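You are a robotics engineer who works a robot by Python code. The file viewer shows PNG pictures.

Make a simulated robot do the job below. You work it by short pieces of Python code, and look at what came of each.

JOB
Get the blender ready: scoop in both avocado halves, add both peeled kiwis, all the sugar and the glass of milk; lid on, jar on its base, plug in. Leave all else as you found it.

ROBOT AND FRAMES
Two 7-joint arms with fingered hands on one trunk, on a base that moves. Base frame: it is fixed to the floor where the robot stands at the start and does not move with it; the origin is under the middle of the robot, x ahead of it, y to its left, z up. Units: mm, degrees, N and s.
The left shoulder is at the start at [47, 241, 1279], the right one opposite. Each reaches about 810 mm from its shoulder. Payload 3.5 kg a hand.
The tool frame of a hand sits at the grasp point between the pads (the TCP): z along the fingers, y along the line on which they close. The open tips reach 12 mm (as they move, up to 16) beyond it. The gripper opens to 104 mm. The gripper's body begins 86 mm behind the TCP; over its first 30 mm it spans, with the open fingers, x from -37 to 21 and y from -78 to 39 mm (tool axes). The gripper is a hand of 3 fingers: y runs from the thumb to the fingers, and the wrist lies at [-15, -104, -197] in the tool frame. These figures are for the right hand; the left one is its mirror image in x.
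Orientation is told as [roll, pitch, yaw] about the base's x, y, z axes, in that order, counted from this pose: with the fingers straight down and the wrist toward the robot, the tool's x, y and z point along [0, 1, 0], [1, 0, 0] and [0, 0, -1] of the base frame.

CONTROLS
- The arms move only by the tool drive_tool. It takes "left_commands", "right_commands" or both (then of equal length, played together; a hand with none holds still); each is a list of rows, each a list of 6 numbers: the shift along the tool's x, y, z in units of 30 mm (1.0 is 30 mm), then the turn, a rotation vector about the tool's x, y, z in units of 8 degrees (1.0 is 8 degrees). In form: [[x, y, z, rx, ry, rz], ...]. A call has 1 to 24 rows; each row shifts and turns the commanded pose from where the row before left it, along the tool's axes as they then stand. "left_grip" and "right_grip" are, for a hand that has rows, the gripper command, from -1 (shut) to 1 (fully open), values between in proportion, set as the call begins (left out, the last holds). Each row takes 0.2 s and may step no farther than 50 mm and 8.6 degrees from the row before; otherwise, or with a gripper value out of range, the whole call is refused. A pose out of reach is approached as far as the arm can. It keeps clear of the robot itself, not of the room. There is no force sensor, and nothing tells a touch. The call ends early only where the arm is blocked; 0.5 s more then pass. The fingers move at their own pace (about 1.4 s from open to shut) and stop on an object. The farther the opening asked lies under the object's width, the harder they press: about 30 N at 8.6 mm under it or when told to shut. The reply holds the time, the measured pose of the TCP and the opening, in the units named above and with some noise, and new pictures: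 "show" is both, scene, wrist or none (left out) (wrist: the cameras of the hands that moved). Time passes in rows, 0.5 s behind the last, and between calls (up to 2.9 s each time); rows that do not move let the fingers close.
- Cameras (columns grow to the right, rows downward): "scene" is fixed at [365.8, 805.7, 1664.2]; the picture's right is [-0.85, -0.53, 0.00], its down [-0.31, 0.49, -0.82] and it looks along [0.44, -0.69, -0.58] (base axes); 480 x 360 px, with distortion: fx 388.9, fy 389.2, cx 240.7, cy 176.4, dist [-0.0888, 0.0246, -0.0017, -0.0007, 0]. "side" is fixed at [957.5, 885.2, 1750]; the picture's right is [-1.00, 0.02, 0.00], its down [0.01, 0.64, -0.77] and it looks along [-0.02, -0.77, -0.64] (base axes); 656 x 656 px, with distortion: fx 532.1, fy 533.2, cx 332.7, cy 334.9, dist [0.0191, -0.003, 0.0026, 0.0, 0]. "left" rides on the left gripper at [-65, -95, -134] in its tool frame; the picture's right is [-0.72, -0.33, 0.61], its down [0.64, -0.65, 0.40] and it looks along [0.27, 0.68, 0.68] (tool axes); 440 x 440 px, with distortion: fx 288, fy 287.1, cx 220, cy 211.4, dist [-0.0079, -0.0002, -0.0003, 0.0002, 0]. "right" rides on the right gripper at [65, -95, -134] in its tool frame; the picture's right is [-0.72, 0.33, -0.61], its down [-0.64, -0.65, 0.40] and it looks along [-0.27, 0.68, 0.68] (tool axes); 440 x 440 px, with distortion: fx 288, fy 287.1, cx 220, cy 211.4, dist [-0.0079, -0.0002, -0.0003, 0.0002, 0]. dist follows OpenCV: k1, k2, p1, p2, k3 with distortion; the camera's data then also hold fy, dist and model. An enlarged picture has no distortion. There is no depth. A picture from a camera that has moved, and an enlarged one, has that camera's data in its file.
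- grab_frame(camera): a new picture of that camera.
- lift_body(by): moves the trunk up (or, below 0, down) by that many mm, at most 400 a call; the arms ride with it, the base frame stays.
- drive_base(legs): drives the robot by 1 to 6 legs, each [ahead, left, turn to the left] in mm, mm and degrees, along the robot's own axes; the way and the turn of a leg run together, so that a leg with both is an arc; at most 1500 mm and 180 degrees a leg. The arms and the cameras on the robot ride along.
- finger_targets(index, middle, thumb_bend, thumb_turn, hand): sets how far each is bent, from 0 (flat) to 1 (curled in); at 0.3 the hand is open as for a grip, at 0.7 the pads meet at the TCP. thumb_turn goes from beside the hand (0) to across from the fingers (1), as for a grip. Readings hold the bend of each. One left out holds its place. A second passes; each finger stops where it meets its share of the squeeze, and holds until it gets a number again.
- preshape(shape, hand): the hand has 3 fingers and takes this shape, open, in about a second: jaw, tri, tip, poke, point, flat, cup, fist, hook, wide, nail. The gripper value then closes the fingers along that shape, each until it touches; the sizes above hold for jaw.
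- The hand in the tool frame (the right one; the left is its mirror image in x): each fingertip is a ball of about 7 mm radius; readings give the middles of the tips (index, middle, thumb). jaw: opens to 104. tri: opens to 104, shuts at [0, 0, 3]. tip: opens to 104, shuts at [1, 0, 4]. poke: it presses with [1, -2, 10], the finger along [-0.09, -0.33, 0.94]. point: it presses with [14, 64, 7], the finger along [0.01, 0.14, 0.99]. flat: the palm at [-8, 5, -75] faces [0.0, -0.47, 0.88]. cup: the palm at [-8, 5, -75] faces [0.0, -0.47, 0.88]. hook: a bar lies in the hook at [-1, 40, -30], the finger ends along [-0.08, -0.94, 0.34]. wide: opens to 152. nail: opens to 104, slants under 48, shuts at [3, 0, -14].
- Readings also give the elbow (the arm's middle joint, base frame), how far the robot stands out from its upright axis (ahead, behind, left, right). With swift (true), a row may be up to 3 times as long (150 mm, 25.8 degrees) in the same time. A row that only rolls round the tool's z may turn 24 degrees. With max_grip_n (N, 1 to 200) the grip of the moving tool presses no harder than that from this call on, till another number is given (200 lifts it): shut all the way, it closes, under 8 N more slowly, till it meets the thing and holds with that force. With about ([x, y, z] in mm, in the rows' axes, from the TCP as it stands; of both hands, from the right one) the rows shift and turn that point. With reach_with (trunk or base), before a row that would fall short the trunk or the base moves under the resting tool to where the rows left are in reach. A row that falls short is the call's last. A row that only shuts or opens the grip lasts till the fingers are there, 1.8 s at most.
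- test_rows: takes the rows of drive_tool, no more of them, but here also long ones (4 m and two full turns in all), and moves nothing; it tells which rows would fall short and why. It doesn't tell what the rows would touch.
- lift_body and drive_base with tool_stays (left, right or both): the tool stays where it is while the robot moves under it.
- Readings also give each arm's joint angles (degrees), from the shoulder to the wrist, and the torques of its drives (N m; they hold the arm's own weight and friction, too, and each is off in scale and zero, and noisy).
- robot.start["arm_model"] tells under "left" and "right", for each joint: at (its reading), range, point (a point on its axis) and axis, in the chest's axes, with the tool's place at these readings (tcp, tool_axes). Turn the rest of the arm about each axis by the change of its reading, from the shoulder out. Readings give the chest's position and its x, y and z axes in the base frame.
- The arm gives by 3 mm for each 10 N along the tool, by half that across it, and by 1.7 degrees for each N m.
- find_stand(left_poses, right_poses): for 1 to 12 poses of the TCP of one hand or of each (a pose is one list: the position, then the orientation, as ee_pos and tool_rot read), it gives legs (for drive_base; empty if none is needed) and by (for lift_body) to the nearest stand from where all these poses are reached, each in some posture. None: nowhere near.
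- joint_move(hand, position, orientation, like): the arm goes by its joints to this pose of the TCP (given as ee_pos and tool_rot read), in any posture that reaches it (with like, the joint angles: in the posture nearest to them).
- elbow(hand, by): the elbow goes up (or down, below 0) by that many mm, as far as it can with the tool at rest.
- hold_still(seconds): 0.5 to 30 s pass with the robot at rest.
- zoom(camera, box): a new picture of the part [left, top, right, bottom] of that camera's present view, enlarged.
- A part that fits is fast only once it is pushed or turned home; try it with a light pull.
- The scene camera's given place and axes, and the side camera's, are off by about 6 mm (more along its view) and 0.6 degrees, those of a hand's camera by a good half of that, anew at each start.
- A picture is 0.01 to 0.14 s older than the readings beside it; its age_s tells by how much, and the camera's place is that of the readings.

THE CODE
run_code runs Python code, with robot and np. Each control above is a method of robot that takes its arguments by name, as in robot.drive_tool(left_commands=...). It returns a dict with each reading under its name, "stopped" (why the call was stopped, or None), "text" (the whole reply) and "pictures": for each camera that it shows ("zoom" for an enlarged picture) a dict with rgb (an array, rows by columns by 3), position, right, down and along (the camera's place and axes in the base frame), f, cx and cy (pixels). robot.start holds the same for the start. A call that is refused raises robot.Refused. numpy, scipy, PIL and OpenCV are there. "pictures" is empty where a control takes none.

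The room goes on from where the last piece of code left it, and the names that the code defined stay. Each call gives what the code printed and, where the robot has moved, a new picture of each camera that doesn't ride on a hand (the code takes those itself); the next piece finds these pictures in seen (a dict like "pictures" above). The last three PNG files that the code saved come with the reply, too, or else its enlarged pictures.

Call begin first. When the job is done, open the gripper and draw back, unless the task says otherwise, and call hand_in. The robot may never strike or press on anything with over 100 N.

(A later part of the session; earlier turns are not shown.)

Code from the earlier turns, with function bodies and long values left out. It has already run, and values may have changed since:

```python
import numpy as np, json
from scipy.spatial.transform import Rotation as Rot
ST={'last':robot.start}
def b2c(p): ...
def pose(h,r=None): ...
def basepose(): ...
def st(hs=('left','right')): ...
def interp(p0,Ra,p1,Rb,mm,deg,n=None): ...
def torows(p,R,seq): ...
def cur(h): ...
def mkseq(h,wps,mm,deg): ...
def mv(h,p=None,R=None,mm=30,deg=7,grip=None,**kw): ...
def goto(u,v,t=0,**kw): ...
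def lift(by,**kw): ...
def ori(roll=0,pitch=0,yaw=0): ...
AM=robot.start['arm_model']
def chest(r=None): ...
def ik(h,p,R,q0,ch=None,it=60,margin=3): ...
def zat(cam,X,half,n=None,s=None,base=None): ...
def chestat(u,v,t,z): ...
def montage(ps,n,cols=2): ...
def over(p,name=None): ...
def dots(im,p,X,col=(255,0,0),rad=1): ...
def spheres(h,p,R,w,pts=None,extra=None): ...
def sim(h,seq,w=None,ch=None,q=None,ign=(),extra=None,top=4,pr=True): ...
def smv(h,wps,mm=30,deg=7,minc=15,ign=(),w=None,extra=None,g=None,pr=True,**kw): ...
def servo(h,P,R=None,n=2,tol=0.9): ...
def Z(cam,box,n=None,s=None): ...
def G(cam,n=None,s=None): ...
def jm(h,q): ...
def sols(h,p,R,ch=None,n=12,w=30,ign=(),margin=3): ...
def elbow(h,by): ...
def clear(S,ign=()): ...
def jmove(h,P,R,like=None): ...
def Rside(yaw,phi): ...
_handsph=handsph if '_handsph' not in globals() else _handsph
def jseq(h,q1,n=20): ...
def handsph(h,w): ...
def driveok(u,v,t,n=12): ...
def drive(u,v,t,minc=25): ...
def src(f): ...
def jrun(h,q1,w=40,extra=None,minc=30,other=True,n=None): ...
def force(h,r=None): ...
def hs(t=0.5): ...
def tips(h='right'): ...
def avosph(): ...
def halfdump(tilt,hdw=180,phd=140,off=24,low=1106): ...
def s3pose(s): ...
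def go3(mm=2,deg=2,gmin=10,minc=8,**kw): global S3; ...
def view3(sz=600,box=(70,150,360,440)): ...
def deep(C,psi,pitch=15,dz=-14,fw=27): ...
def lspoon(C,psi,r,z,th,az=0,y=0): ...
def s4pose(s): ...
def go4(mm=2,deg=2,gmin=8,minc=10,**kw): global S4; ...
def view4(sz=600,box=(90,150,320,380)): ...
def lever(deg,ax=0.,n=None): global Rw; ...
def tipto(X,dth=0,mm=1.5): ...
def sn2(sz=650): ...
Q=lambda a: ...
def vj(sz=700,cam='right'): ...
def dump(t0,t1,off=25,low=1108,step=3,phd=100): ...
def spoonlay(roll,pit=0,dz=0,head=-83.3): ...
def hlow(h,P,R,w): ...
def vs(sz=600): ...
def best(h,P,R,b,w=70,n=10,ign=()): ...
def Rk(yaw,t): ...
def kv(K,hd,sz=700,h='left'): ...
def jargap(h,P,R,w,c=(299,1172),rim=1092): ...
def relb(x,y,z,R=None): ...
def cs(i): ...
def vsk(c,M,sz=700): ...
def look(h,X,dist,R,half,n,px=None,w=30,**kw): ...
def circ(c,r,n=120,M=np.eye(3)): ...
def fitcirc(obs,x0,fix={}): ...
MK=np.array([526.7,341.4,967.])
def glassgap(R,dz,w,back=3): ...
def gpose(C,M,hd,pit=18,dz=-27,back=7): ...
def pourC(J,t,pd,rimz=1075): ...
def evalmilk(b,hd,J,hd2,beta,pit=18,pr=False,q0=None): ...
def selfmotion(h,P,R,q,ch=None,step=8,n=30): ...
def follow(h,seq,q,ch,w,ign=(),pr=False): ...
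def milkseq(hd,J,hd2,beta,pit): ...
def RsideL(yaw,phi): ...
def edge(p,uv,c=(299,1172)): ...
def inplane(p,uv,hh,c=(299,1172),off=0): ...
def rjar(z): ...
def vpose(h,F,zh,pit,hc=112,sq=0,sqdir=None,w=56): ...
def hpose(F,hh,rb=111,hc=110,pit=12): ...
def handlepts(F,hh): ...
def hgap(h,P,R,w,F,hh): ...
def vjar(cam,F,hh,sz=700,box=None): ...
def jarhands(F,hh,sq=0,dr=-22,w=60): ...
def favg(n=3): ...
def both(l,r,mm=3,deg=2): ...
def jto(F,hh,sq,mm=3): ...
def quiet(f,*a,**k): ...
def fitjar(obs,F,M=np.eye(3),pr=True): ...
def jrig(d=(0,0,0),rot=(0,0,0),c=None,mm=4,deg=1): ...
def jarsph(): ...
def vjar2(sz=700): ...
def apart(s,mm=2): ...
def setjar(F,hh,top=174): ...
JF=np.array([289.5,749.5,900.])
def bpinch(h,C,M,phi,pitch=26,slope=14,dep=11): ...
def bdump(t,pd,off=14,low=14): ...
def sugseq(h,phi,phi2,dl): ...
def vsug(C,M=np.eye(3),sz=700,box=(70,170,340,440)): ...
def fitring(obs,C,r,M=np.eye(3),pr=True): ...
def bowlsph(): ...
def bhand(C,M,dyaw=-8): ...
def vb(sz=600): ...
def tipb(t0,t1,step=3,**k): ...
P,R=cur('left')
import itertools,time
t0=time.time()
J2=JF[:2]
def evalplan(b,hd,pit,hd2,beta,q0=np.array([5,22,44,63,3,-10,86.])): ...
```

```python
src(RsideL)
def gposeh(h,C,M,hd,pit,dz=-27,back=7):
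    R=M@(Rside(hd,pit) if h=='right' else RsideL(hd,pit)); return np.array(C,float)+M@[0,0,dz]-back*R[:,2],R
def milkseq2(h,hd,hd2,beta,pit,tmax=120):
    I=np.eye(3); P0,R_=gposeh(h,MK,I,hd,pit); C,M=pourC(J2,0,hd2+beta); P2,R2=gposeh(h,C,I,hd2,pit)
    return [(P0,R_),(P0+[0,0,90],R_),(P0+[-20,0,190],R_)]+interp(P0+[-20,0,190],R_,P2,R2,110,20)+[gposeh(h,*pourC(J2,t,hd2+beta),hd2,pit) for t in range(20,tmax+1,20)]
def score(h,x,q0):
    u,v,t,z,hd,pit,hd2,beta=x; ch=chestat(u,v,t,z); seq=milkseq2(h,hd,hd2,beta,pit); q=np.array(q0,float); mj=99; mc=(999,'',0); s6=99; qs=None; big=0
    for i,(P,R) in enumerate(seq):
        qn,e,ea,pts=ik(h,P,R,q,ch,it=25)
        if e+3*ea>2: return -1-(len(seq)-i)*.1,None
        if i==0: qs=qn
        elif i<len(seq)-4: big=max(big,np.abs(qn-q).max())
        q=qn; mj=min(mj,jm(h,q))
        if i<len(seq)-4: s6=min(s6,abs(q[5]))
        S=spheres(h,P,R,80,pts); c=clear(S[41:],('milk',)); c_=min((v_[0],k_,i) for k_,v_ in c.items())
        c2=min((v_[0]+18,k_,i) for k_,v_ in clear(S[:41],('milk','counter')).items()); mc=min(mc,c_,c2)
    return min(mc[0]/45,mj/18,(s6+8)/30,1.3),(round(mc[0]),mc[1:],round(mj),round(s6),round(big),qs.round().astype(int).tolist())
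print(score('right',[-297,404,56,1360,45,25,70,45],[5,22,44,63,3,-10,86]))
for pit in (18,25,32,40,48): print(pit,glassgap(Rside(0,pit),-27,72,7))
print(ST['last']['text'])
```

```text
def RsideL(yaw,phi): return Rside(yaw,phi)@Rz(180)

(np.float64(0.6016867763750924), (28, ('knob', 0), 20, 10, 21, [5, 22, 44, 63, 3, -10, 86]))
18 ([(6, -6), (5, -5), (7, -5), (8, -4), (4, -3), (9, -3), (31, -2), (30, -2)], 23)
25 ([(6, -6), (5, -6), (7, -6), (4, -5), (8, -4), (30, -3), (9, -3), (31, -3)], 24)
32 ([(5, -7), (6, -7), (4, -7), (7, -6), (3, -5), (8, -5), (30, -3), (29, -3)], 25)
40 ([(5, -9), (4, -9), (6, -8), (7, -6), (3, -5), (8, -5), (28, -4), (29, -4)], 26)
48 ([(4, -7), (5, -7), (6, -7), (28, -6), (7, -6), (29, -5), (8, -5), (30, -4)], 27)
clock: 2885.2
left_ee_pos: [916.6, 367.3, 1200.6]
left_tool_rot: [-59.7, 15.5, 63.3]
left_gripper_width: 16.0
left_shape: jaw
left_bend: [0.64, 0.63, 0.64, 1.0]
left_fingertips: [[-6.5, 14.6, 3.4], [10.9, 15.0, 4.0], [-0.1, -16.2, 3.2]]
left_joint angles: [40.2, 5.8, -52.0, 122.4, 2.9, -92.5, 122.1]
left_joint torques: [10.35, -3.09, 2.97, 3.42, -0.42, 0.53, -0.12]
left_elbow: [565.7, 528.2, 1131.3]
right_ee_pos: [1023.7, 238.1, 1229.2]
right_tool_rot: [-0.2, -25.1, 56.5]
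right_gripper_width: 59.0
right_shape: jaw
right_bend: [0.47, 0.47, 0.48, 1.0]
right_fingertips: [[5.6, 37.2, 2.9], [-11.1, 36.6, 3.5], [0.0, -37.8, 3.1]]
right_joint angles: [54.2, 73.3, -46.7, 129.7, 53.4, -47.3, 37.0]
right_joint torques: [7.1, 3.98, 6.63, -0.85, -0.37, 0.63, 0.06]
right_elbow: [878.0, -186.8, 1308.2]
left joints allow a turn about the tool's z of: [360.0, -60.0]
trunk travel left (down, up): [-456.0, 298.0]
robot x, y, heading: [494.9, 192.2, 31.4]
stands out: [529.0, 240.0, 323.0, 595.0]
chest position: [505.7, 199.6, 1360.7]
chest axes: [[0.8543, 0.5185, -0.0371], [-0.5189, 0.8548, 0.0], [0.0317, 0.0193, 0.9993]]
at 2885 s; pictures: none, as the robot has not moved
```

```python
rng=np.random.default_rng(1)
def umin(v): return -13+0.064*v-309
def fixx(x):
    x=np.array(x,float); x[1]=np.clip(x[1],400,900); x[0]=min(x[0],umin(x[1])); x[3]=np.clip(x[3],1150,1560); x[5]=np.clip(x[5],15,38); return x
def rand(h):
    v=rng.uniform(400,600) if h=='right' else rng.uniform(400,650)
    if h=='right': x=[0,v,rng.uniform(15,75),rng.uniform(1200,1450),rng.uniform(0,65),rng.uniform(18,38),rng.uniform(10,100),rng.uniform(30,110)]
    else: x=[0,v,rng.uniform(-70,0),rng.uniform(1200,1450),rng.uniform(-25,45),rng.uniform(18,38),rng.uniform(-30,60),-rng.uniform(30,110)]
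    q=np.r_[rng.uniform(0,90),rng.uniform(0,80),rng.uniform(-100,60),rng.uniform(40,100),rng.uniform(-140,140),rng.uniform(-70,70),rng.uniform(-150,150)]
    return fixx(x),q
POOL={'left':[],'right':[]}
t0=time.time(); n=0
while time.time()-t0<75:
    for h in POOL:
        x,q=rand(h); s,info=score(h,x,q); n+=1
        if info: POOL[h].append((s,x,info))
print(n)
for h in POOL:
    POOL[h].sort(key=lambda a:-a[0]); print(h,len(POOL[h]))
    for s,x,i in POOL[h][:8]: print(round(s,2),x.round(),i)
```

```text
1818
left 15
0.18 [-294.  436.  -59. 1386.  -22.   32.   -2.  -67.] (8, ('glassB', 0), 6, 35, 38, [38, 10, 48, 36, -97, -37, 162])
0.17 [-293.  454.  -55. 1299.   -9.   25.   38.  -36.] (26, ('knob', 0), 3, 1, 22, [71, -2, 116, 42, -15, 39, 16])
0.17 [-296.  413.  -68. 1281.   19.   36.   51.  -30.] (38, ('jar', 11), 3, 8, 22, [75, 21, 125, 30, 5, 66, -3])
0.12 [-293.  459.  -67. 1312.  -19.   18.   43.  -44.] (5, ('glassB', 0), 8, 1, 19, [56, -1, 102, 64, -6, 16, 31])
0.09 [-294.  430.  -68. 1350.  -22.   19.    7.  -66.] (4, ('glassB', 0), 3, 1, 33, [49, 4, 104, 59, 155, -15, -128])
-0.23 [-295.  423.  -69. 1346.    5.   34.   25.  -99.] (-10, ('glassB', 11), 3, 10, 26, [56, 15, 93, 35, 44, 53, -11])
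-0.25 [-285.  581.  -43. 1213.  -25.   31.   26.  -51.] (-11, ('glassB', 0), 3, 56, 25, [67, -7, 24, 29, 91, 56, -31])
-0.35 [-294.  439.  -64. 1322.  -19.   31.  -24.  -62.] (-16, ('glassB', 6), 4, 1, 29, [72, 2, 120, 65, -40, 13, 35])
right 184
0.45 [-293.  454.   51. 1349.   32.   36.   74.   49.] (23, ('base', 0), 8, 45, 29, [-1, 50, -4, 71, -15, -45, 156])
0.44 [-285.  579.   46. 1350.   44.   29.   89.   50.] (20, ('glassB', 0), 18, 7, 24, [-4, 38, 31, 55, 57, -7, 52])
0.38 [-287.  540.   22. 1281.   49.   24.   77.   67.] (17, ('jar', 11), 36, 7, 18, [38, 42, -32, 50, -3, -7, 132])
0.38 [-288.  534.   41. 1381.   45.   33.   62.   67.] (17, ('jar', 11), 28, 6, 25, [12, 40, 5, 45, -6, -6, 118])
0.35 [-288.  525.   24. 1322.   39.   28.   89.   37.] (33, ('jar', 10), 6, 23, 22, [41, 40, -47, 48, -26, -23, 166])
0.28 [-292.  471.   65. 1406.   65.   37.   66.   85.] (12, ('jar', 11), 17, 35, 42, [-1, 37, 74, 31, 84, -35, -23])
0.24 [-287.  553.   62. 1326.   46.   26.   86.   43.] (30, ('jar', 10), 4, 2, 19, [-34, 38, 44, 63, 30, 2, 100])
0.21 [-293.  452.   64. 1386.   56.   20.   76.   66.] (10, ('knob', 0), 4, 24, 44, [8, 30, 87, 35, 91, -37, -33])
at 2885 s; pictures: none, as the robot has not moved
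```

```python
def refine(h,x,q,T):
    s,info=score(h,x,q); t0=time.time(); sg=np.array([0,25,5,25,5,3,7,7]); q=np.array(info[-1],float)
    while time.time()-t0<T:
        k=rng.choice([1,.5,.25]); x2=fixx(x+rng.normal(size=8)*sg*k*(rng.random(8)<.6)); x2[0]=umin(x2[1]); q2=q+rng.normal(size=7)*8*k*(rng.random()<.6)
        s2,i2=score(h,x2,q2)
        if i2 and s2>s: s,info,x,q=s2,i2,x2,np.array(i2[-1],float)
    return s,x,info
RES=[]
for s,x,i in POOL['right'][:5]+[(0,np.array([-297,404,56,1360,45,25,70,45.]),([5,22,44,63,3,-10,86],))]:
    r=refine('right',x,i[-1],14); RES.append(r); print(round(r[0],2),r[1].round(),r[2])
```

```text
0.78 [-296.  409.   40. 1332.   38.   26.   82.   32.] (35, ('glassB', 6), 14, 33, 19, [19, 35, -8, 61, -34, -33, 153])
0.8 [-284.  595.   56. 1414.   49.   38.   93.   33.] (36, ('jar', 10), 15, 18, 68, [-9, 57, -22, 27, 62, 18, 99])
0.96 [-286.  562.   17. 1247.   39.   37.  111.   23.] (43, ('timer', 0), 20, 36, 20, [54, 45, -53, 63, 12, -36, 127])
0.7 [-288.  529.   55. 1413.   39.   38.   85.   39.] (32, ('glassB', 0), 15, 13, 24, [-2, 32, 40, 51, -1, -13, 96])
0.95 [-287.  550.   26. 1303.   38.   31.  109.   23.] (43, ('timer', 0), 18, 25, 26, [37, 48, -43, 58, -12, -27, 154])
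0.73 [-296.  409.   54. 1361.   44.   28.   70.   31.] (34, ('glassB', 4), 15, 14, 20, [7, 21, 42, 63, -1, -14, 87])
at 2885 s; pictures: none, as the robot has not moved
```

```python
for k in (2,4):
    s,x,i=RES[k]; u,v,t,z,hd,pit,hd2,beta=x; print(x.round(1))
    ch=chestat(u,v,t,z); seq=milkseq2('right',hd,hd2,beta,pit); q=np.array(i[-1],float)
    for j,(P,R) in enumerate(seq):
        q,e,ea,pts=ik('right',P,R,q,ch); S=spheres('right',P,R,80,pts)
        ca=sorted((round(v_[0]),k_) for k_,v_ in clear(S[41:],('milk',)).items())[:3]; cb=sorted((round(v_[0]),k_,int(v_[1])) for k_,v_ in clear(S[:41],('milk',)).items())[:2]
        print(j,P.round(),q.round(),'elb',pts[3].round(),'wr',pts[5].round(),ca,cb)
print(len(_handsph('right',50)))
```

```text
[-286.   562.2   17.1 1247.1   39.    37.2  111.    23.4]
0 [522. 338. 944.] [ 54.  45. -53.  63.  12. -36. 127.] elb [  72.  213. 1106.] wr [ 327.  314. 1051.] [(44, 'base'), (59, 'glassB'), (75, 'knob')] [(25, 'counter', 19), (25, 'timer', 13)]
1 [ 522.  338. 1034.] [ 61.  51. -53.  73.  22. -46. 120.] elb [  77.  190. 1143.] wr [ 328.  314. 1141.] [(97, 'glassB'), (107, 'base'), (122, 'seat')] [(63, 'back', 9), (69, 'base', 32)]
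2 [ 502.  338. 1134.] [ 69.  57. -51.  84.  31. -59. 114.] elb [  76.  170. 1180.] wr [ 308.  314. 1241.] [(117, 'side'), (150, 'glassB'), (198, 'seat')] [(83, 'back', 9), (128, 'base', 32)]
3 [ 453.  436. 1133.] [ 68.  57. -52.  95.  39. -55. 107.] elb [  74.  170. 1175.] wr [ 275.  353. 1240.] [(117, 'side'), (135, 'glassB'), (184, 'seat')] [(84, 'seat', 32), (114, 'base', 32)]
4 [ 404.  534. 1132.] [ 70.  52. -55.  98.  48. -51.  97.] elb [  87.  191. 1170.] wr [ 260.  400. 1239.] [(118, 'glassB'), (139, 'side'), (169, 'seat')] [(78, 'seat', 19), (104, 'base', 19)]
5 [ 355.  631. 1131.] [ 73.  43. -58.  95.  59. -47.  82.] elb [ 110.  235. 1168.] wr [ 260.  460. 1238.] [(99, 'glassB'), (156, 'seat'), (172, 'base')] [(64, 'spout', 32), (71, 'jar', 32)]
6 [ 306.  729. 1130.] [ 77.  30. -63.  85.  75. -45.  62.] elb [ 130.  302. 1171.] wr [ 268.  537. 1237.] [(75, 'glassB'), (145, 'seat'), (159, 'base')] [(37, 'jar', 19), (50, 'spout', 32)]
7 [ 315.  720. 1139.] [ 86.  29. -69.  88.  63. -53.  63.] elb [ 138.  310. 1207.] wr [ 247.  558. 1277.] [(106, 'glassB'), (184, 'seat'), (191, 'spout')] [(47, 'jar', 32), (48, 'spout', 32)]
8 [ 321.  714. 1141.] [ 92.  27. -75.  91.  51. -62.  63.] elb [ 142.  326. 1233.] wr [ 216.  589. 1294.] [(129, 'glassB'), (199, 'jar'), (199, 'spout')] [(44, 'jar', 32), (44, 'spout', 32)]
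9 [ 323.  712. 1136.] [ 96.  22. -83.  93.  40. -70.  61.] elb [ 143.  350. 1251.] wr [ 181.  625. 1286.] [(145, 'glassB'), (186, 'jar'), (193, 'spout')] [(35, 'jar', 32), (35, 'spout', 32)]
10 [ 319.  716. 1128.] [ 99.  16. -92.  94.  28. -79.  59.] elb [ 141.  384. 1261.] wr [ 143.  664. 1256.] [(153, 'glassB'), (162, 'jar'), (180, 'spout')] [(25, 'jar', 32), (25, 'spout', 32)]
11 [ 310.  726. 1136.] [ 102.    8. -101.   93.   21.  -88.   55.] elb [ 132.  427. 1273.] wr [ 107.  702. 1227.] [(150, 'jar'), (161, 'glassA'), (164, 'glassB')] [(34, 'jar', 32), (34, 'spout', 32)]
12 [ 295.  740. 1138.] [ 103.   -2. -111.   89.   14.  -95.   49.] elb [ 115.  472. 1274.] wr [  76.  733. 1181.] [(108, 'glassA'), (137, 'jar'), (173, 'glassB')] [(38, 'jar', 32), (39, 'spout', 32)]
[-286.8  549.8   25.9 1302.8   38.5   30.6  109.1   22.6]
0 [522. 338. 944.] [ 37.  48. -43.  58. -12. -27. 154.] elb [  73.  221. 1133.] wr [ 318.  309. 1031.] [(43, 'base'), (54, 'knob'), (56, 'glassB')] [(24, 'counter', 19), (25, 'timer', 13)]
1 [ 522.  338. 1034.] [ 42.  60. -47.  75.   5. -37. 145.] elb [  76.  181. 1180.] wr [ 318.  309. 1121.] [(94, 'base'), (102, 'glassB'), (117, 'seat')] [(64, 'back', 9), (68, 'base', 32)]
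2 [ 502.  338. 1134.] [ 48.  70. -46.  91.  19. -49. 137.] elb [  69.  148. 1227.] wr [ 298.  309. 1221.] [(94, 'side'), (161, 'glassB'), (183, 'base')] [(84, 'back', 9), (128, 'base', 32)]
3 [ 453.  435. 1133.] [ 48.  70. -48. 100.  23. -42. 130.] elb [  69.  149. 1226.] wr [ 267.  346. 1220.] [(95, 'side'), (141, 'glassB'), (172, 'seat')] [(84, 'seat', 32), (113, 'base', 32)]
4 [ 404.  533. 1132.] [ 52.  65. -53. 103.  32. -36. 118.] elb [  84.  169. 1216.] wr [ 254.  392. 1219.] [(117, 'side'), (127, 'glassB'), (155, 'seat')] [(77, 'seat', 19), (103, 'base', 19)]
5 [ 355.  630. 1131.] [ 61.  57. -61. 100.  46. -31. 100.] elb [ 110.  211. 1211.] wr [ 255.  450. 1218.] [(118, 'glassB'), (139, 'seat'), (160, 'base')] [(64, 'spout', 32), (71, 'jar', 32)]
6 [ 305.  728. 1130.] [ 72.  45. -73.  91.  71. -25.  74.] elb [ 141.  275. 1221.] wr [ 265.  526. 1217.] [(121, 'glassB'), (132, 'seat'), (159, 'base')] [(36, 'jar', 19), (50, 'spout', 32)]
7 [ 314.  718. 1138.] [ 79.  44. -77.  95.  57. -39.  77.] elb [ 149.  283. 1249.] wr [ 249.  544. 1263.] [(154, 'glassB'), (181, 'seat'), (186, 'spout')] [(47, 'jar', 32), (48, 'spout', 32)]
8 [ 320.  712. 1141.] [ 85.  41. -81.  98.  45. -52.  75.] elb [ 156.  302. 1270.] wr [ 222.  574. 1287.] [(169, 'glassB'), (198, 'jar'), (198, 'spout')] [(44, 'jar', 32), (44, 'spout', 32)]
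9 [ 322.  709. 1136.] [ 90.  35. -87.  99.  35. -65.  72.] elb [ 161.  332. 1284.] wr [ 190.  610. 1287.] [(179, 'glassB'), (190, 'jar'), (195, 'spout')] [(36, 'jar', 32), (36, 'spout', 32)]
10 [ 318.  714. 1129.] [ 92.  27. -95.  99.  25. -77.  68.] elb [ 161.  374. 1292.] wr [ 152.  652. 1266.] [(170, 'jar'), (184, 'spout'), (186, 'glassB')] [(26, 'jar', 32), (26, 'spout', 32)]
11 [ 309.  724. 1137.] [  95.   18. -103.   96.   19.  -88.   62.] elb [ 154.  424. 1303.] wr [ 114.  695. 1244.] [(159, 'jar'), (178, 'glassA'), (188, 'spout')] [(35, 'jar', 32), (35, 'spout', 32)]
12 [ 295.  740. 1139.] [  96.    7. -111.   90.   14.  -97.   55.] elb [ 135.  477. 1302.] wr [  81.  733. 1203.] [(125, 'glassA'), (146, 'jar'), (189, 'spout')] [(39, 'jar', 32), (40, 'spout', 32)]
41
at 2885 s; pictures: none, as the robot has not moved
```

```python
zz=np.linspace(-66,0,67); rw=np.interp(zz,[-66,-58,-45,-30,-15,0],[27,30,33.8,36.8,39.1,41])
def fchain(w,k):
    S=_handsph('right',w); sl_=[slice(0,10),slice(10,20),slice(20,33)][k]; A=S[sl_]; t=np.linspace(0,len(A)-1,6*len(A)); return np.array([np.interp(t,np.arange(len(A)),A[:,i]) for i in range(4)]).T
def gcontact(pit,dz,back):
    R=Rside(0,pit); out=[]
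    for k in range(3):
        for w in np.arange(110,40,-.5):
            S=fchain(w,k); X=S[:,:3]@R.T-back*R[:,2]+[0,0,dz]; r=np.hypot(X[:,0],X[:,1])
            D=np.hypot(r[:,None]-rw,X[:,2:3]-zz)-S[:,3:4]; i,j=np.unravel_index(D.argmin(),D.shape)
            if D[i,j]<0:
                c=np.r_[X[i,:2]/r[i]*rw[j],zz[j]]; out.append((w,c.round().tolist(),round(S[i,2]))); break
    return out
for pit in (25,30):
  for dz in (-27,-34):
    for back in (12,7,2,-4): print(pit,dz,back,gcontact(pit,dz,back))
```

```text
25 -27 12 [(np.float64(86.5), [-16.0, -36.0, -9.0], -13), (np.float64(69.5), [-10.0, -35.0, -32.0], 4), (np.float64(77.0), [-12.0, 37.0, -18.0], -5)]
25 -27 7 [(np.float64(91.0), [-17.0, -36.0, -8.0], -19), (np.float64(71.0), [-6.0, -35.0, -34.0], 4), (np.float64(80.5), [-14.0, 36.0, -16.0], -13)]
25 -27 2 [(np.float64(97.0), [-18.0, -36.0, -7.0], -26), (np.float64(71.0), [-2.0, -36.0, -36.0], 4), (np.float64(86.0), [-17.0, 35.0, -14.0], -23)]
25 -27 -4 [(np.float64(106.5), [-21.0, -35.0, -5.0], -37), (np.float64(70.0), [2.0, -35.0, -38.0], 4), (np.float64(96.0), [-20.0, 34.0, -12.0], -33)]
25 -34 12 [(np.float64(84.0), [-15.0, -36.0, -16.0], -12), (np.float64(67.0), [-10.0, -34.0, -38.0], 4), (np.float64(74.5), [-11.0, 36.0, -26.0], -3)]
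25 -34 7 [(np.float64(88.5), [-17.0, -35.0, -15.0], -19), (np.float64(68.0), [-6.0, -34.0, -41.0], 4), (np.float64(77.5), [-13.0, 35.0, -24.0], -11)]
25 -34 2 [(np.float64(93.5), [-17.0, -35.0, -14.0], -25), (np.float64(68.5), [-2.0, -34.0, -43.0], 4), (np.float64(82.0), [-16.0, 35.0, -22.0], -21)]
25 -34 -4 [(np.float64(102.5), [-21.0, -34.0, -12.0], -37), (np.float64(67.5), [2.0, -34.0, -45.0], 4), (np.float64(91.0), [-18.0, 34.0, -20.0], -30)]
30 -27 12 [(np.float64(89.0), [-17.0, -36.0, -5.0], -17), (np.float64(70.0), [-10.0, -35.0, -30.0], 4), (np.float64(78.5), [-14.0, 36.0, -15.0], -9)]
30 -27 7 [(np.float64(94.5), [-20.0, -36.0, -3.0], -25), (np.float64(71.0), [-7.0, -36.0, -33.0], 4), (np.float64(82.5), [-18.0, 35.0, -12.0], -19)]
30 -27 2 [(np.float64(101.5), [-22.0, -34.0, -1.0], -34), (np.float64(71.0), [-3.0, -36.0, -35.0], 4), (np.float64(89.5), [-19.0, 35.0, -10.0], -27)]
30 -27 -4 [(np.float64(110.0), [-23.0, -34.0, 0.0], -41), (np.float64(70.0), [1.0, -35.0, -38.0], 4), (np.float64(103.0), [-23.0, 33.0, -6.0], -40)]
30 -34 12 [(np.float64(86.5), [-16.0, -36.0, -13.0], -15), (np.float64(67.0), [-10.0, -34.0, -37.0], 4), (np.float64(75.5), [-13.0, 36.0, -23.0], -7)]
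30 -34 7 [(np.float64(91.5), [-19.0, -35.0, -11.0], -24), (np.float64(68.0), [-7.0, -34.0, -40.0], 4), (np.float64(79.0), [-17.0, 35.0, -19.0], -18)]
30 -34 2 [(np.float64(98.0), [-20.0, -34.0, -9.0], -31), (np.float64(68.5), [-3.0, -34.0, -42.0], 4), (np.float64(85.0), [-18.0, 34.0, -17.0], -26)]
30 -34 -4 [(np.float64(109.5), [-24.0, -33.0, -6.0], -43), (np.float64(67.5), [1.0, -34.0, -45.0], 4), (np.float64(97.0), [-21.0, 33.0, -15.0], -37)]
at 2885 s; pictures: none, as the robot has not moved
```

```python
def gposeh(h,C,M,hd,pit,dz=-31,back=8):
    R=M@(Rside(hd,pit) if h=='right' else RsideL(hd,pit)); return np.array(C,float)+M@[0,0,dz]-back*R[:,2],R
_fx=fixx
def fixx(x):
    x=_fx(x); x[5]=27; return x
RES2=[]
for k in (4,2):
    s,x,i=RES[k]; r=refine('right',fixx(x),i[-1],35); RES2.append(r); print(round(r[0],2),r[1].round(),r[2])
```

```text
0.9 [-286.  563.   24. 1263.   37.   27.  111.   22.] (40, ('base', 0), 18, 28, 29, [35, 51, -38, 67, -12, -30, 154])
0.9 [-284.  598.   17. 1237.   37.   27.  123.   27.] (40, ('knob', 0), 17, 22, 34, [52, 51, -58, 64, -5, -27, 155])
at 2885 s; pictures: none, as the robot has not moved
```

```python
MP=dict(b=(-286,563,24,1263),hd=37,pit=27,hd2=111,beta=22,q=np.array([35,51,-38,67,-12,-30,154.]))
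P,R=relb(470,300,1330,ori(0,-25,-10)); print(P)
p0,r0=cur('left')
wps=[(p0+[10,60,70],r0),(P,R)]
sim('left',mkseq('left',wps,30,7),w=16)
smv('left',wps,35,7,w=16,minc=40); st()
```

```text
[ 178.4  957.9 1330. ]
left ikerr 0.0 q [ 49.3  63.2 -13.5 129.   58.4 -80.3  34.7] elb [-134.8 1164.5 1284. ] [('glassA', (111, 0, 49)), ('jar', (150, 0, 13)), ('spout', (164, 0, 13)), ('counter', (202, 0, 49))]
left ikerr 0.0 q [ 49.2  63.2 -13.5 129.   58.4 -80.3  34.7] elb [-134.8 1164.4 1283.9] [('glassA', (111, 0, 49)), ('jar', (154, 0, 13)), ('spout', (167, 0, 13)), ('counter', (204, 0, 49))]
t 2888.7 base [-291.1  657.1    0.1] chest [-278.3  657.8 1360.6] trunk [-456.0, 298.0]
left [ 177.   959.2 1331.6] rpy [  0.5 -25.2 -10.2] w 16.0 jaw q [ 53.6  70.1 -21.5 129.4  60.3 -73.6  38.1] elb [-152.2 1177.9 1311.8]
right [ 184.3  421.6 1229.3] rpy [ -0.1 -25.1  25.3] w 59.0 jaw q [ 54.2  73.3 -46.7 129.7  53.4 -47.2  36.9] elb [-160.7  134.2 1308.2]
at 2889 s; pictures: scene, side
```

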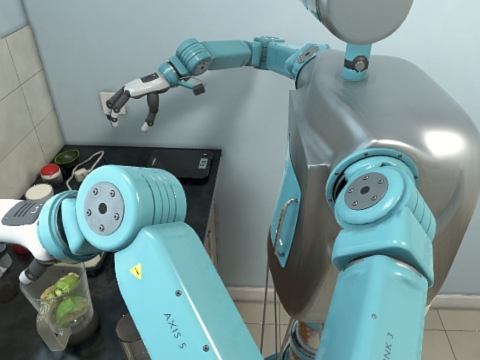

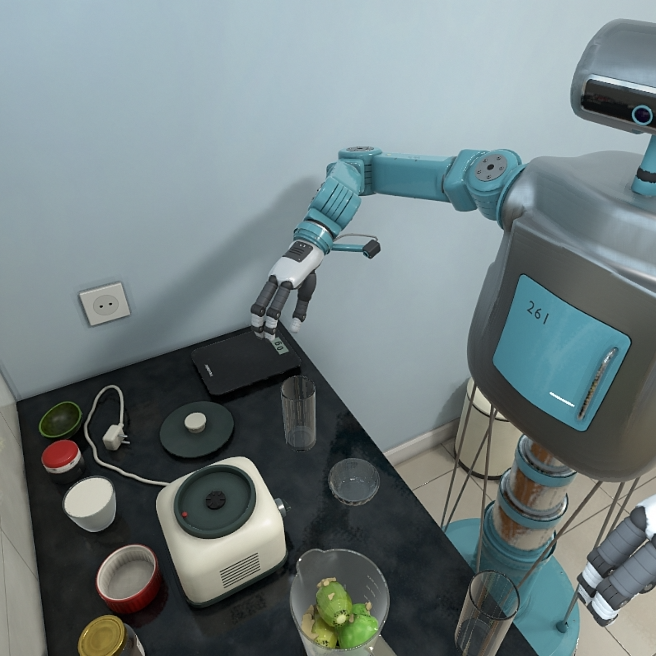

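```python
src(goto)
drive(-291,657,24); st()
drive(-287,563,24); st()
```

```text
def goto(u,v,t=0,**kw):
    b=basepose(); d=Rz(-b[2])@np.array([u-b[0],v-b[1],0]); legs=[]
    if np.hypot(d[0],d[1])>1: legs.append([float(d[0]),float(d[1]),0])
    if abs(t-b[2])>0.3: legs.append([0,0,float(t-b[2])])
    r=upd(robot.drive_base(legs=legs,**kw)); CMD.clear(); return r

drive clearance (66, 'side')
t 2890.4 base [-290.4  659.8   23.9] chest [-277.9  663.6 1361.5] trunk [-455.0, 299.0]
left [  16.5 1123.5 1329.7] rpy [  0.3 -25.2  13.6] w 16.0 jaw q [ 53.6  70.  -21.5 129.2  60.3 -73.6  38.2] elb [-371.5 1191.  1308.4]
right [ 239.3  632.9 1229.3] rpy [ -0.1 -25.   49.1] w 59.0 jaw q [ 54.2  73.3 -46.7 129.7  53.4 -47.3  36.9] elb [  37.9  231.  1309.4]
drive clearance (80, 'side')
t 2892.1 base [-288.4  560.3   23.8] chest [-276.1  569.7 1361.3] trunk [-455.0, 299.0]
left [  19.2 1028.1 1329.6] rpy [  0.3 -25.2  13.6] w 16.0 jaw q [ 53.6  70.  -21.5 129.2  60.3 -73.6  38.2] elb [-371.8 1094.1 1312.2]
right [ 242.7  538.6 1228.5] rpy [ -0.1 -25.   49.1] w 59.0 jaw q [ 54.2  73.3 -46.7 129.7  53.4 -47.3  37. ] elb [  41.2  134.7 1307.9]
at 2892 s; pictures: scene, side
```

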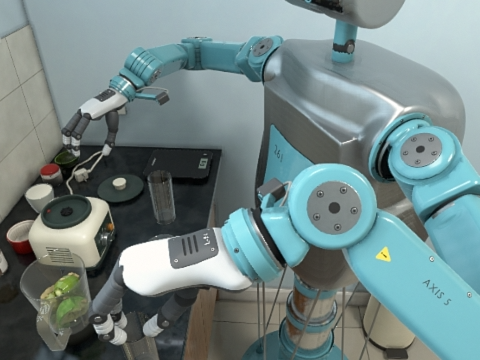

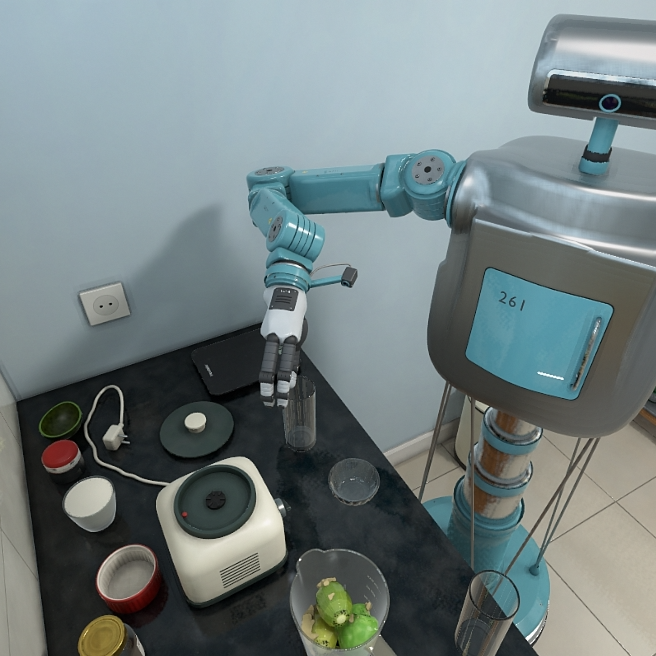

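```python
P,R=cur('right'); smv('right',[(P+[30,0,70],R)],30,6,minc=40)
lift(1263-chest()[0][2]); st(); print(chest(),chestat(*basepose(),1263))
```

```text
right ikerr 0.0 q [ 66.1  68.4 -44.  120.6  67.3 -56.1  26.5] elb [  64.5  158.8 1322.4] [('side', (88, 0, 49)), ('seat', (197, 0, 32)), ('spout', (212, 0, 9)), ('glassB', (213, 0, 32))]
t 2894.8 base [-288.5  560.    23.8] chest [-260.6  574.4 1263.1] trunk [-357.0, 397.0]
left [  18.6 1025.5 1232.8] rpy [  0.4 -25.2  13.6] w 16.0 jaw q [ 50.9  70.6 -14.1 132.7  61.5 -75.8  38.7] elb [-365.3 1101.9 1206.3]
right [ 271.6  537.9 1203.6] rpy [ -0.1 -25.1  49. ] w 59.0 jaw q [ 56.9  65.1 -27.9 124.6  66.1 -63.5  25.4] elb [  80.4  168.3 1195. ]
(array([-260.6,  574.4, 1263.1]), array([[ 0.9, -0.4,  0.1],
       [ 0.4,  0.9,  0. ],
       [-0.1,  0. ,  1. ]])) (array([-257.5,  573.6, 1263. ]), array([[ 0.9, -0.4,  0.1],
       [ 0.4,  0.9,  0. ],
       [-0.1,  0. ,  1. ]]))
at 2895 s; pictures: scene, side
```

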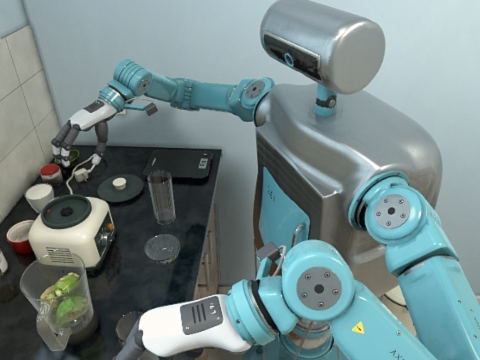

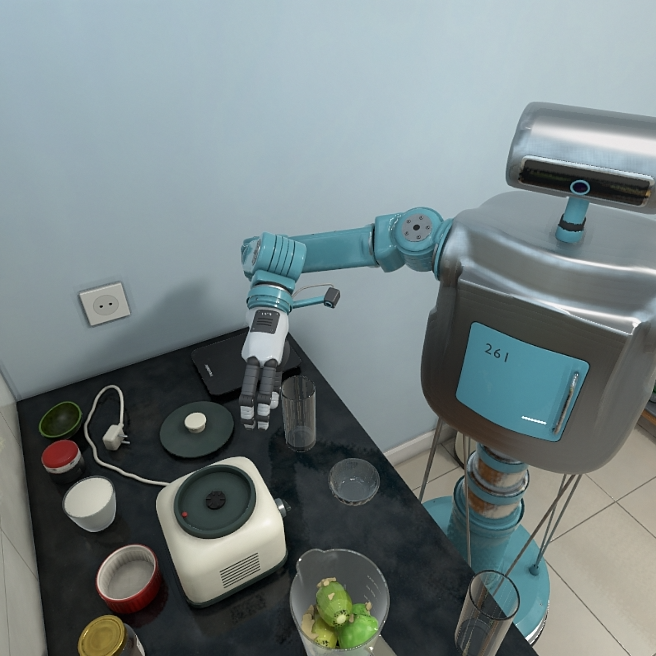

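```python
seq=milkseq2('right',MP['hd'],MP['hd2'],MP['beta'],MP['pit']); q=MP['q'].copy(); QS=[]
for P,R in seq:
    q,e,ea,pts=ik('right',P,R,q); QS.append(q.copy()); print(P.round(),q.round(),round(e+ea,1),pts[3].round())
jrun('right',QS[2],w=60,minc=50); st(['right'])
```

```text
[521. 337. 940.] [ 37.  50. -39.  64. -11. -29. 153.] 0.0 [  62.  215. 1096.]
[ 521.  337. 1030.] [ 43.  60. -43.  78.   5. -39. 143.] 0.0 [  66.  182. 1141.]
[ 501.  337. 1130.] [ 50.  69. -42.  92.  19. -50. 136.] 0.0 [  61.  154. 1187.]
[ 452.  435. 1129.] [ 49.  69. -44. 101.  26. -42. 128.] 0.0 [  59.  152. 1187.]
[ 404.  532. 1128.] [ 54.  65. -50. 104.  37. -35. 114.] 0.0 [  75.  171. 1180.]
[ 355.  630. 1127.] [ 64.  57. -59. 100.  56. -29.  93.] 0.0 [ 104.  211. 1178.]
[ 306.  727. 1126.] [ 73.  44. -69.  90.  85. -27.  62.] 0.0 [ 135.  277. 1184.]
[ 316.  717. 1135.] [ 84.  44. -76.  93.  69. -37.  68.] 0.0 [ 144.  281. 1222.]
[ 323.  710. 1138.] [ 90.  42. -80.  96.  56. -49.  68.] 0.0 [ 150.  296. 1247.]
[ 325.  707. 1135.] [ 95.  37. -86.  99.  44. -60.  66.] 0.2 [ 155.  320. 1265.]
[ 322.  711. 1129.] [ 99.  30. -93. 101.  33. -72.  64.] 0.2 [ 157.  357. 1277.]
[ 312.  722. 1139.] [ 102.   21. -100.  100.   26.  -84.   59.] 0.2 [ 153.  405. 1293.]
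[ 297.  738. 1142.] [ 104.   10. -109.   97.   20.  -93.   53.] 0.2 [ 140.  458. 1298.]
right ikerr 0.3 q [ 33.6  49.9  -5.9  92.1  15.  -56.6 109.1] elb [  56.3  201.4 1102.5] [('back', (92, 27, 9)), ('glassB', (94, 27, 45)), ('seat', (98, 17, 32)), ('side', (115, 0, 49))]
other 468 end [ 501.1  337.1 1129.6]
t 2901.6 base [-288.4  560.1   23.8] chest [-259.8  574.6 1262.1] trunk [-357.0, 397.0]
right [ 502.   338.5 1127.6] rpy [ 62.8   0.1 -52.9] w 59.0 jaw q [ 33.2  48.8  -4.7  92.1  14.9 -56.7 107.6] elb [  57.2  207.2 1096.4]
at 2902 s; pictures: scene, side
```

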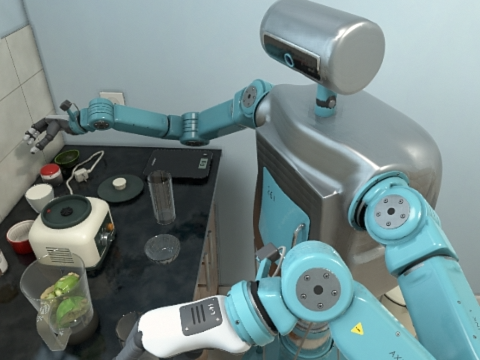

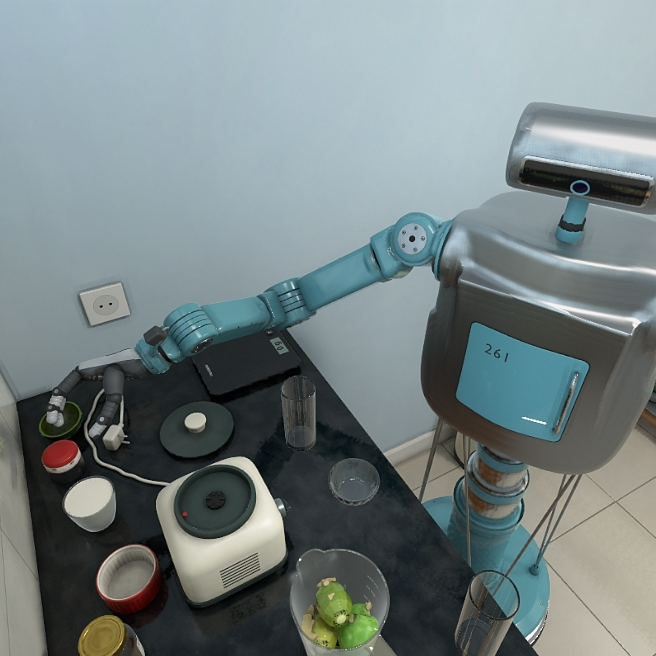

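```python
elbow('right',90); st(['right'])
def tilt(h='right'):
    p,R=pose(h); c,Rc=cur(h); return np.degrees(Rot.from_matrix(R@Rc.T).as_rotvec()).round(1),(p-c).round(1)
mv('right',*seq[2],10,3); print(tilt())
e,b,q=sim('right',mkseq('right',seq[3:],25,5),w=80,ign=('milk',))
for k in range(3,len(seq)):
    smv('right',[seq[k]],14,2.5,w=60,ign=('milk',),minc=20,pr=False); L=ST['last']
    print(k,tilt(),np.round(L['right_joint angles']),b2c(L['right_elbow']).round(),chest()[0].round())
    if k==6: a=G('side','a.png',1)
    if k==10: b=G('side','b.png',1)
```

```text
t 2903.1 base [-288.5  560.    23.8] chest [-260.7  573.9 1265.3] trunk [-357.0, 397.0]
right [ 501.8  337.7 1127.1] rpy [ 62.8   0.1 -52.9] w 59.0 jaw q [ 49.9  68.9 -42.6  91.9  18.9 -49.4 136. ] elb [  62.6  156.7 1188.6]
(array([-0.1,  0.1,  0.3]), array([-0.6, -0.5,  1.2]))
right ikerr 0.0 q [ 101.5   10.9 -106.5   96.5   17.8  -94.1   51.3] elb [ 141.8  456.2 1290.1] [('jar', (27, 35, 32)), ('spout', (27, 35, 32)), ('seat', (72, 10, 19)), ('glassA', (76, 43, 39))]
3 (array([-0.3, -0.1,  0.1]), array([-2. ,  0.2,  0.5])) [ 50.  70. -46. 102.  26. -42. 129.] [  61.  151. 1189.] [-259.  574. 1262.]
4 (array([-0.2, -0.1, -0. ]), array([-1. ,  1.1, -0. ])) [ 56.  66. -51. 104.  37. -35. 115.] [  78.  170. 1182.] [-259.  575. 1261.]
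5 (array([-0.2, -0.3, -0.1]), array([ 1.1,  0.2, -1.1])) [ 65.  57. -61. 101.  54. -29.  94.] [ 108.  207. 1179.] [-259.  575. 1263.]
6 (array([-0. , -0.2,  0.1]), array([ 0.5, -0.4,  0.7])) [ 73.  44. -68.  90.  84. -27.  62.] [ 140.  276. 1182.] [-259.  575. 1261.]
7 (array([ 0.2, -0.1, -0.1]), array([-0.2,  0.4,  0. ])) [ 81.  44. -72.  94.  68. -39.  67.] [ 147.  283. 1215.] [-259.  575. 1261.]
8 (array([-0. , -0.2,  0.1]), array([-0.1,  0. ,  0.3])) [ 87.  41. -75.  97.  55. -51.  66.] [ 151.  299. 1235.] [-259.  575. 1261.]
9 (array([-0. , -0.2, -0.1]), array([ 0.4,  0.1, -0.4])) [ 92.  37. -82.  99.  43. -62.  64.] [ 155.  323. 1254.] [-259.  575. 1261.]
10 (array([ 0.2, -0.3, -0. ]), array([ 0.1,  1.2, -1. ])) [ 96.  30. -90. 101.  31. -73.  62.] [ 158.  358. 1266.] [-260.  575. 1264.]
11 (array([-0. , -0.3, -0.1]), array([ 0.7, -0.8,  0.5])) [ 99.  22. -96. 100.  24. -85.  56.] [ 154.  404. 1280.] [-260.  574. 1264.]
12 (array([ 0.1, -0.4, -0. ]), array([ 1.2,  0.1, -0.1])) [ 100.   11. -106.   96.   17.  -95.   51.] [ 143.  456. 1287.] [-260.  574. 1265.]
at 2923 s; pictures: scene, side, a.png, b.png
```

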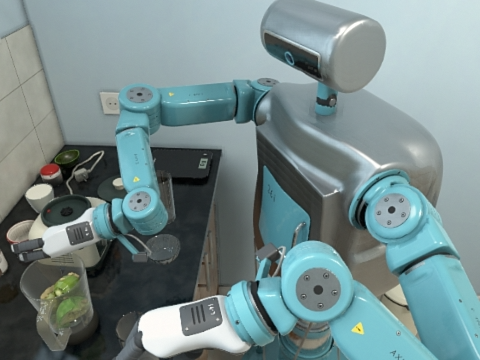

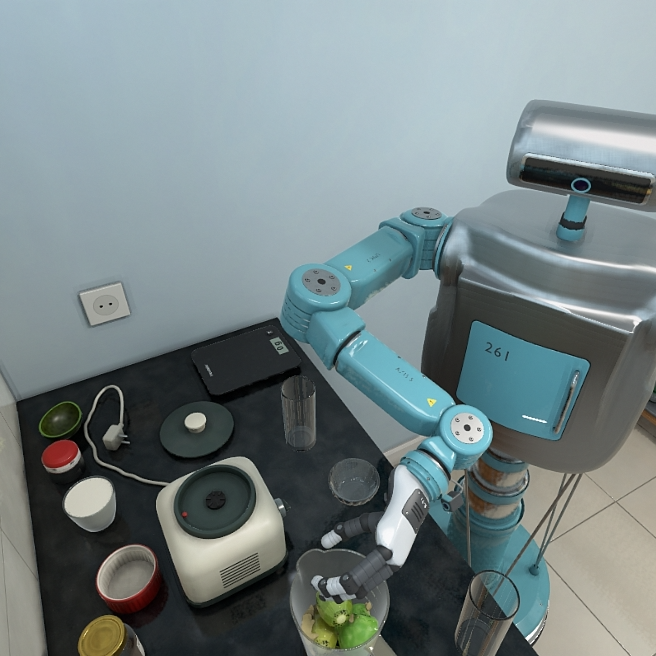

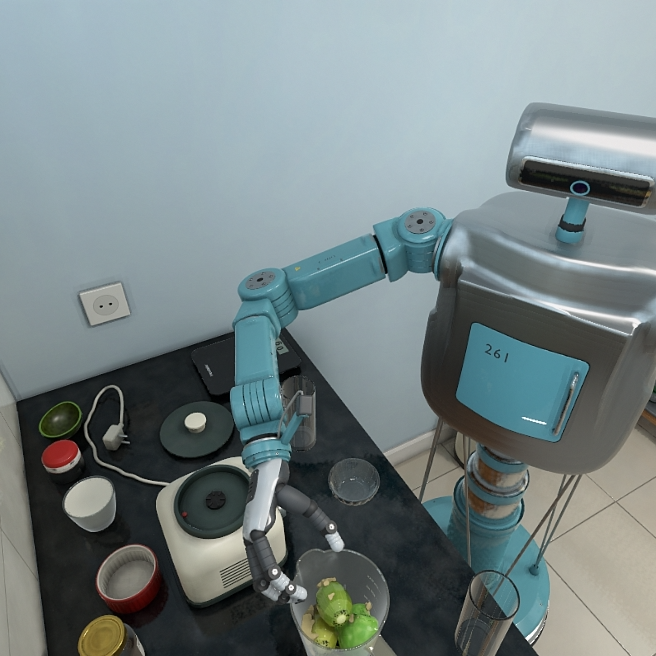

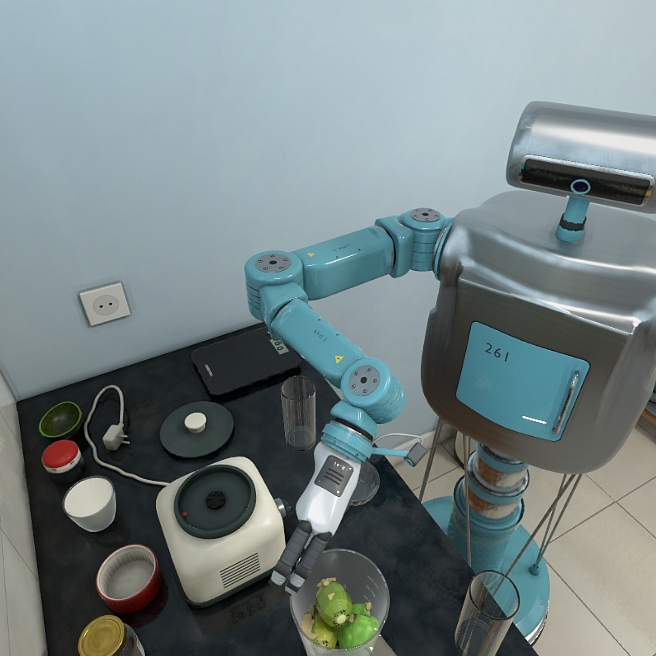

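```python
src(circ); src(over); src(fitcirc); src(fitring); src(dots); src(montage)
smv('right',seq[6:12][::-1],25,5,w=60,ign=('milk',),minc=20,pr=False); hs(.5)
PJ=G('right','a.png',2)
smv('right',seq[2:6][::-1],25,5,w=60,ign=('milk',),minc=20,pr=False); hs(.5); st(['right'])
PM1=G('right','b.png',2)
```

```text
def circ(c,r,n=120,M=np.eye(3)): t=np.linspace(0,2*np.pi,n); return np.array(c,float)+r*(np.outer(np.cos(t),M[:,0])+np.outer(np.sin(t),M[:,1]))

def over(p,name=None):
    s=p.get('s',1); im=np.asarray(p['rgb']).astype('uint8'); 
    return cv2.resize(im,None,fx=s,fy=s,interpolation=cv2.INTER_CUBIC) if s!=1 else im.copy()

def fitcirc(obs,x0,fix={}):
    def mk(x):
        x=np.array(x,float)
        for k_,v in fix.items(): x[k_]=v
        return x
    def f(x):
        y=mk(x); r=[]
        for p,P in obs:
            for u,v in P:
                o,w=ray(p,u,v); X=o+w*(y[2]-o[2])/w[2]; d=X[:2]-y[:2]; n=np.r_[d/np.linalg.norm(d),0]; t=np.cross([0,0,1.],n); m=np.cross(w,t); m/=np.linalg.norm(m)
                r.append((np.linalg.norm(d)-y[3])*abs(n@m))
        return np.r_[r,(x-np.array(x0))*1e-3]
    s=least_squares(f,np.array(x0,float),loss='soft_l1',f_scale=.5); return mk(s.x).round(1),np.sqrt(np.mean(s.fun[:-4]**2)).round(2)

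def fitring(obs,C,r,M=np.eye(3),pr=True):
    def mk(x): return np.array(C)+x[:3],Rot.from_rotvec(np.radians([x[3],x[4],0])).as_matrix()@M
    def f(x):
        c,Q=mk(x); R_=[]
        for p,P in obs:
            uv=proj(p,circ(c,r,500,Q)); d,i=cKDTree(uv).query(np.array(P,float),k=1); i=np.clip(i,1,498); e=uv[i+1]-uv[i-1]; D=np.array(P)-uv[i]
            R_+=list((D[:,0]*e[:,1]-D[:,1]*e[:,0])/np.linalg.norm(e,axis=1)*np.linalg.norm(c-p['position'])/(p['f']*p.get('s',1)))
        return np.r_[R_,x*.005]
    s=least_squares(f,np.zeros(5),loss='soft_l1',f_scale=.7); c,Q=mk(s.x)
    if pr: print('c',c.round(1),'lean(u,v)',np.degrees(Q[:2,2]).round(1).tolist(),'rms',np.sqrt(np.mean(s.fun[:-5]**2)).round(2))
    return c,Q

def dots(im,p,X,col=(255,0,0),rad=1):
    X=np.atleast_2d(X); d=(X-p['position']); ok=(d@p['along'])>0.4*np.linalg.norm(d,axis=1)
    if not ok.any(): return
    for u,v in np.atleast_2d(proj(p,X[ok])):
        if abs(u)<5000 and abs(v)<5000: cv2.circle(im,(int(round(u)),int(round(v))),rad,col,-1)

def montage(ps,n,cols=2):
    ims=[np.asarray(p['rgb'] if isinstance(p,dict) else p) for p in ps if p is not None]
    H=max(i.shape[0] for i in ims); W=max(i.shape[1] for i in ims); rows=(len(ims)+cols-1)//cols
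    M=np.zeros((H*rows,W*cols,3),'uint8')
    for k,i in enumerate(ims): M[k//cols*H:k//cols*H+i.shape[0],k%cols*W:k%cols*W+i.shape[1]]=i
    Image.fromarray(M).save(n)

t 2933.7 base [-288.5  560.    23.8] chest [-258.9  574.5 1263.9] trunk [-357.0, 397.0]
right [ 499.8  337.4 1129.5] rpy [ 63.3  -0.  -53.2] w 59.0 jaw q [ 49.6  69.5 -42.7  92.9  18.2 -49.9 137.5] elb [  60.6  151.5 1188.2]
at 2934 s; pictures: scene, side, a.png, b.png
```

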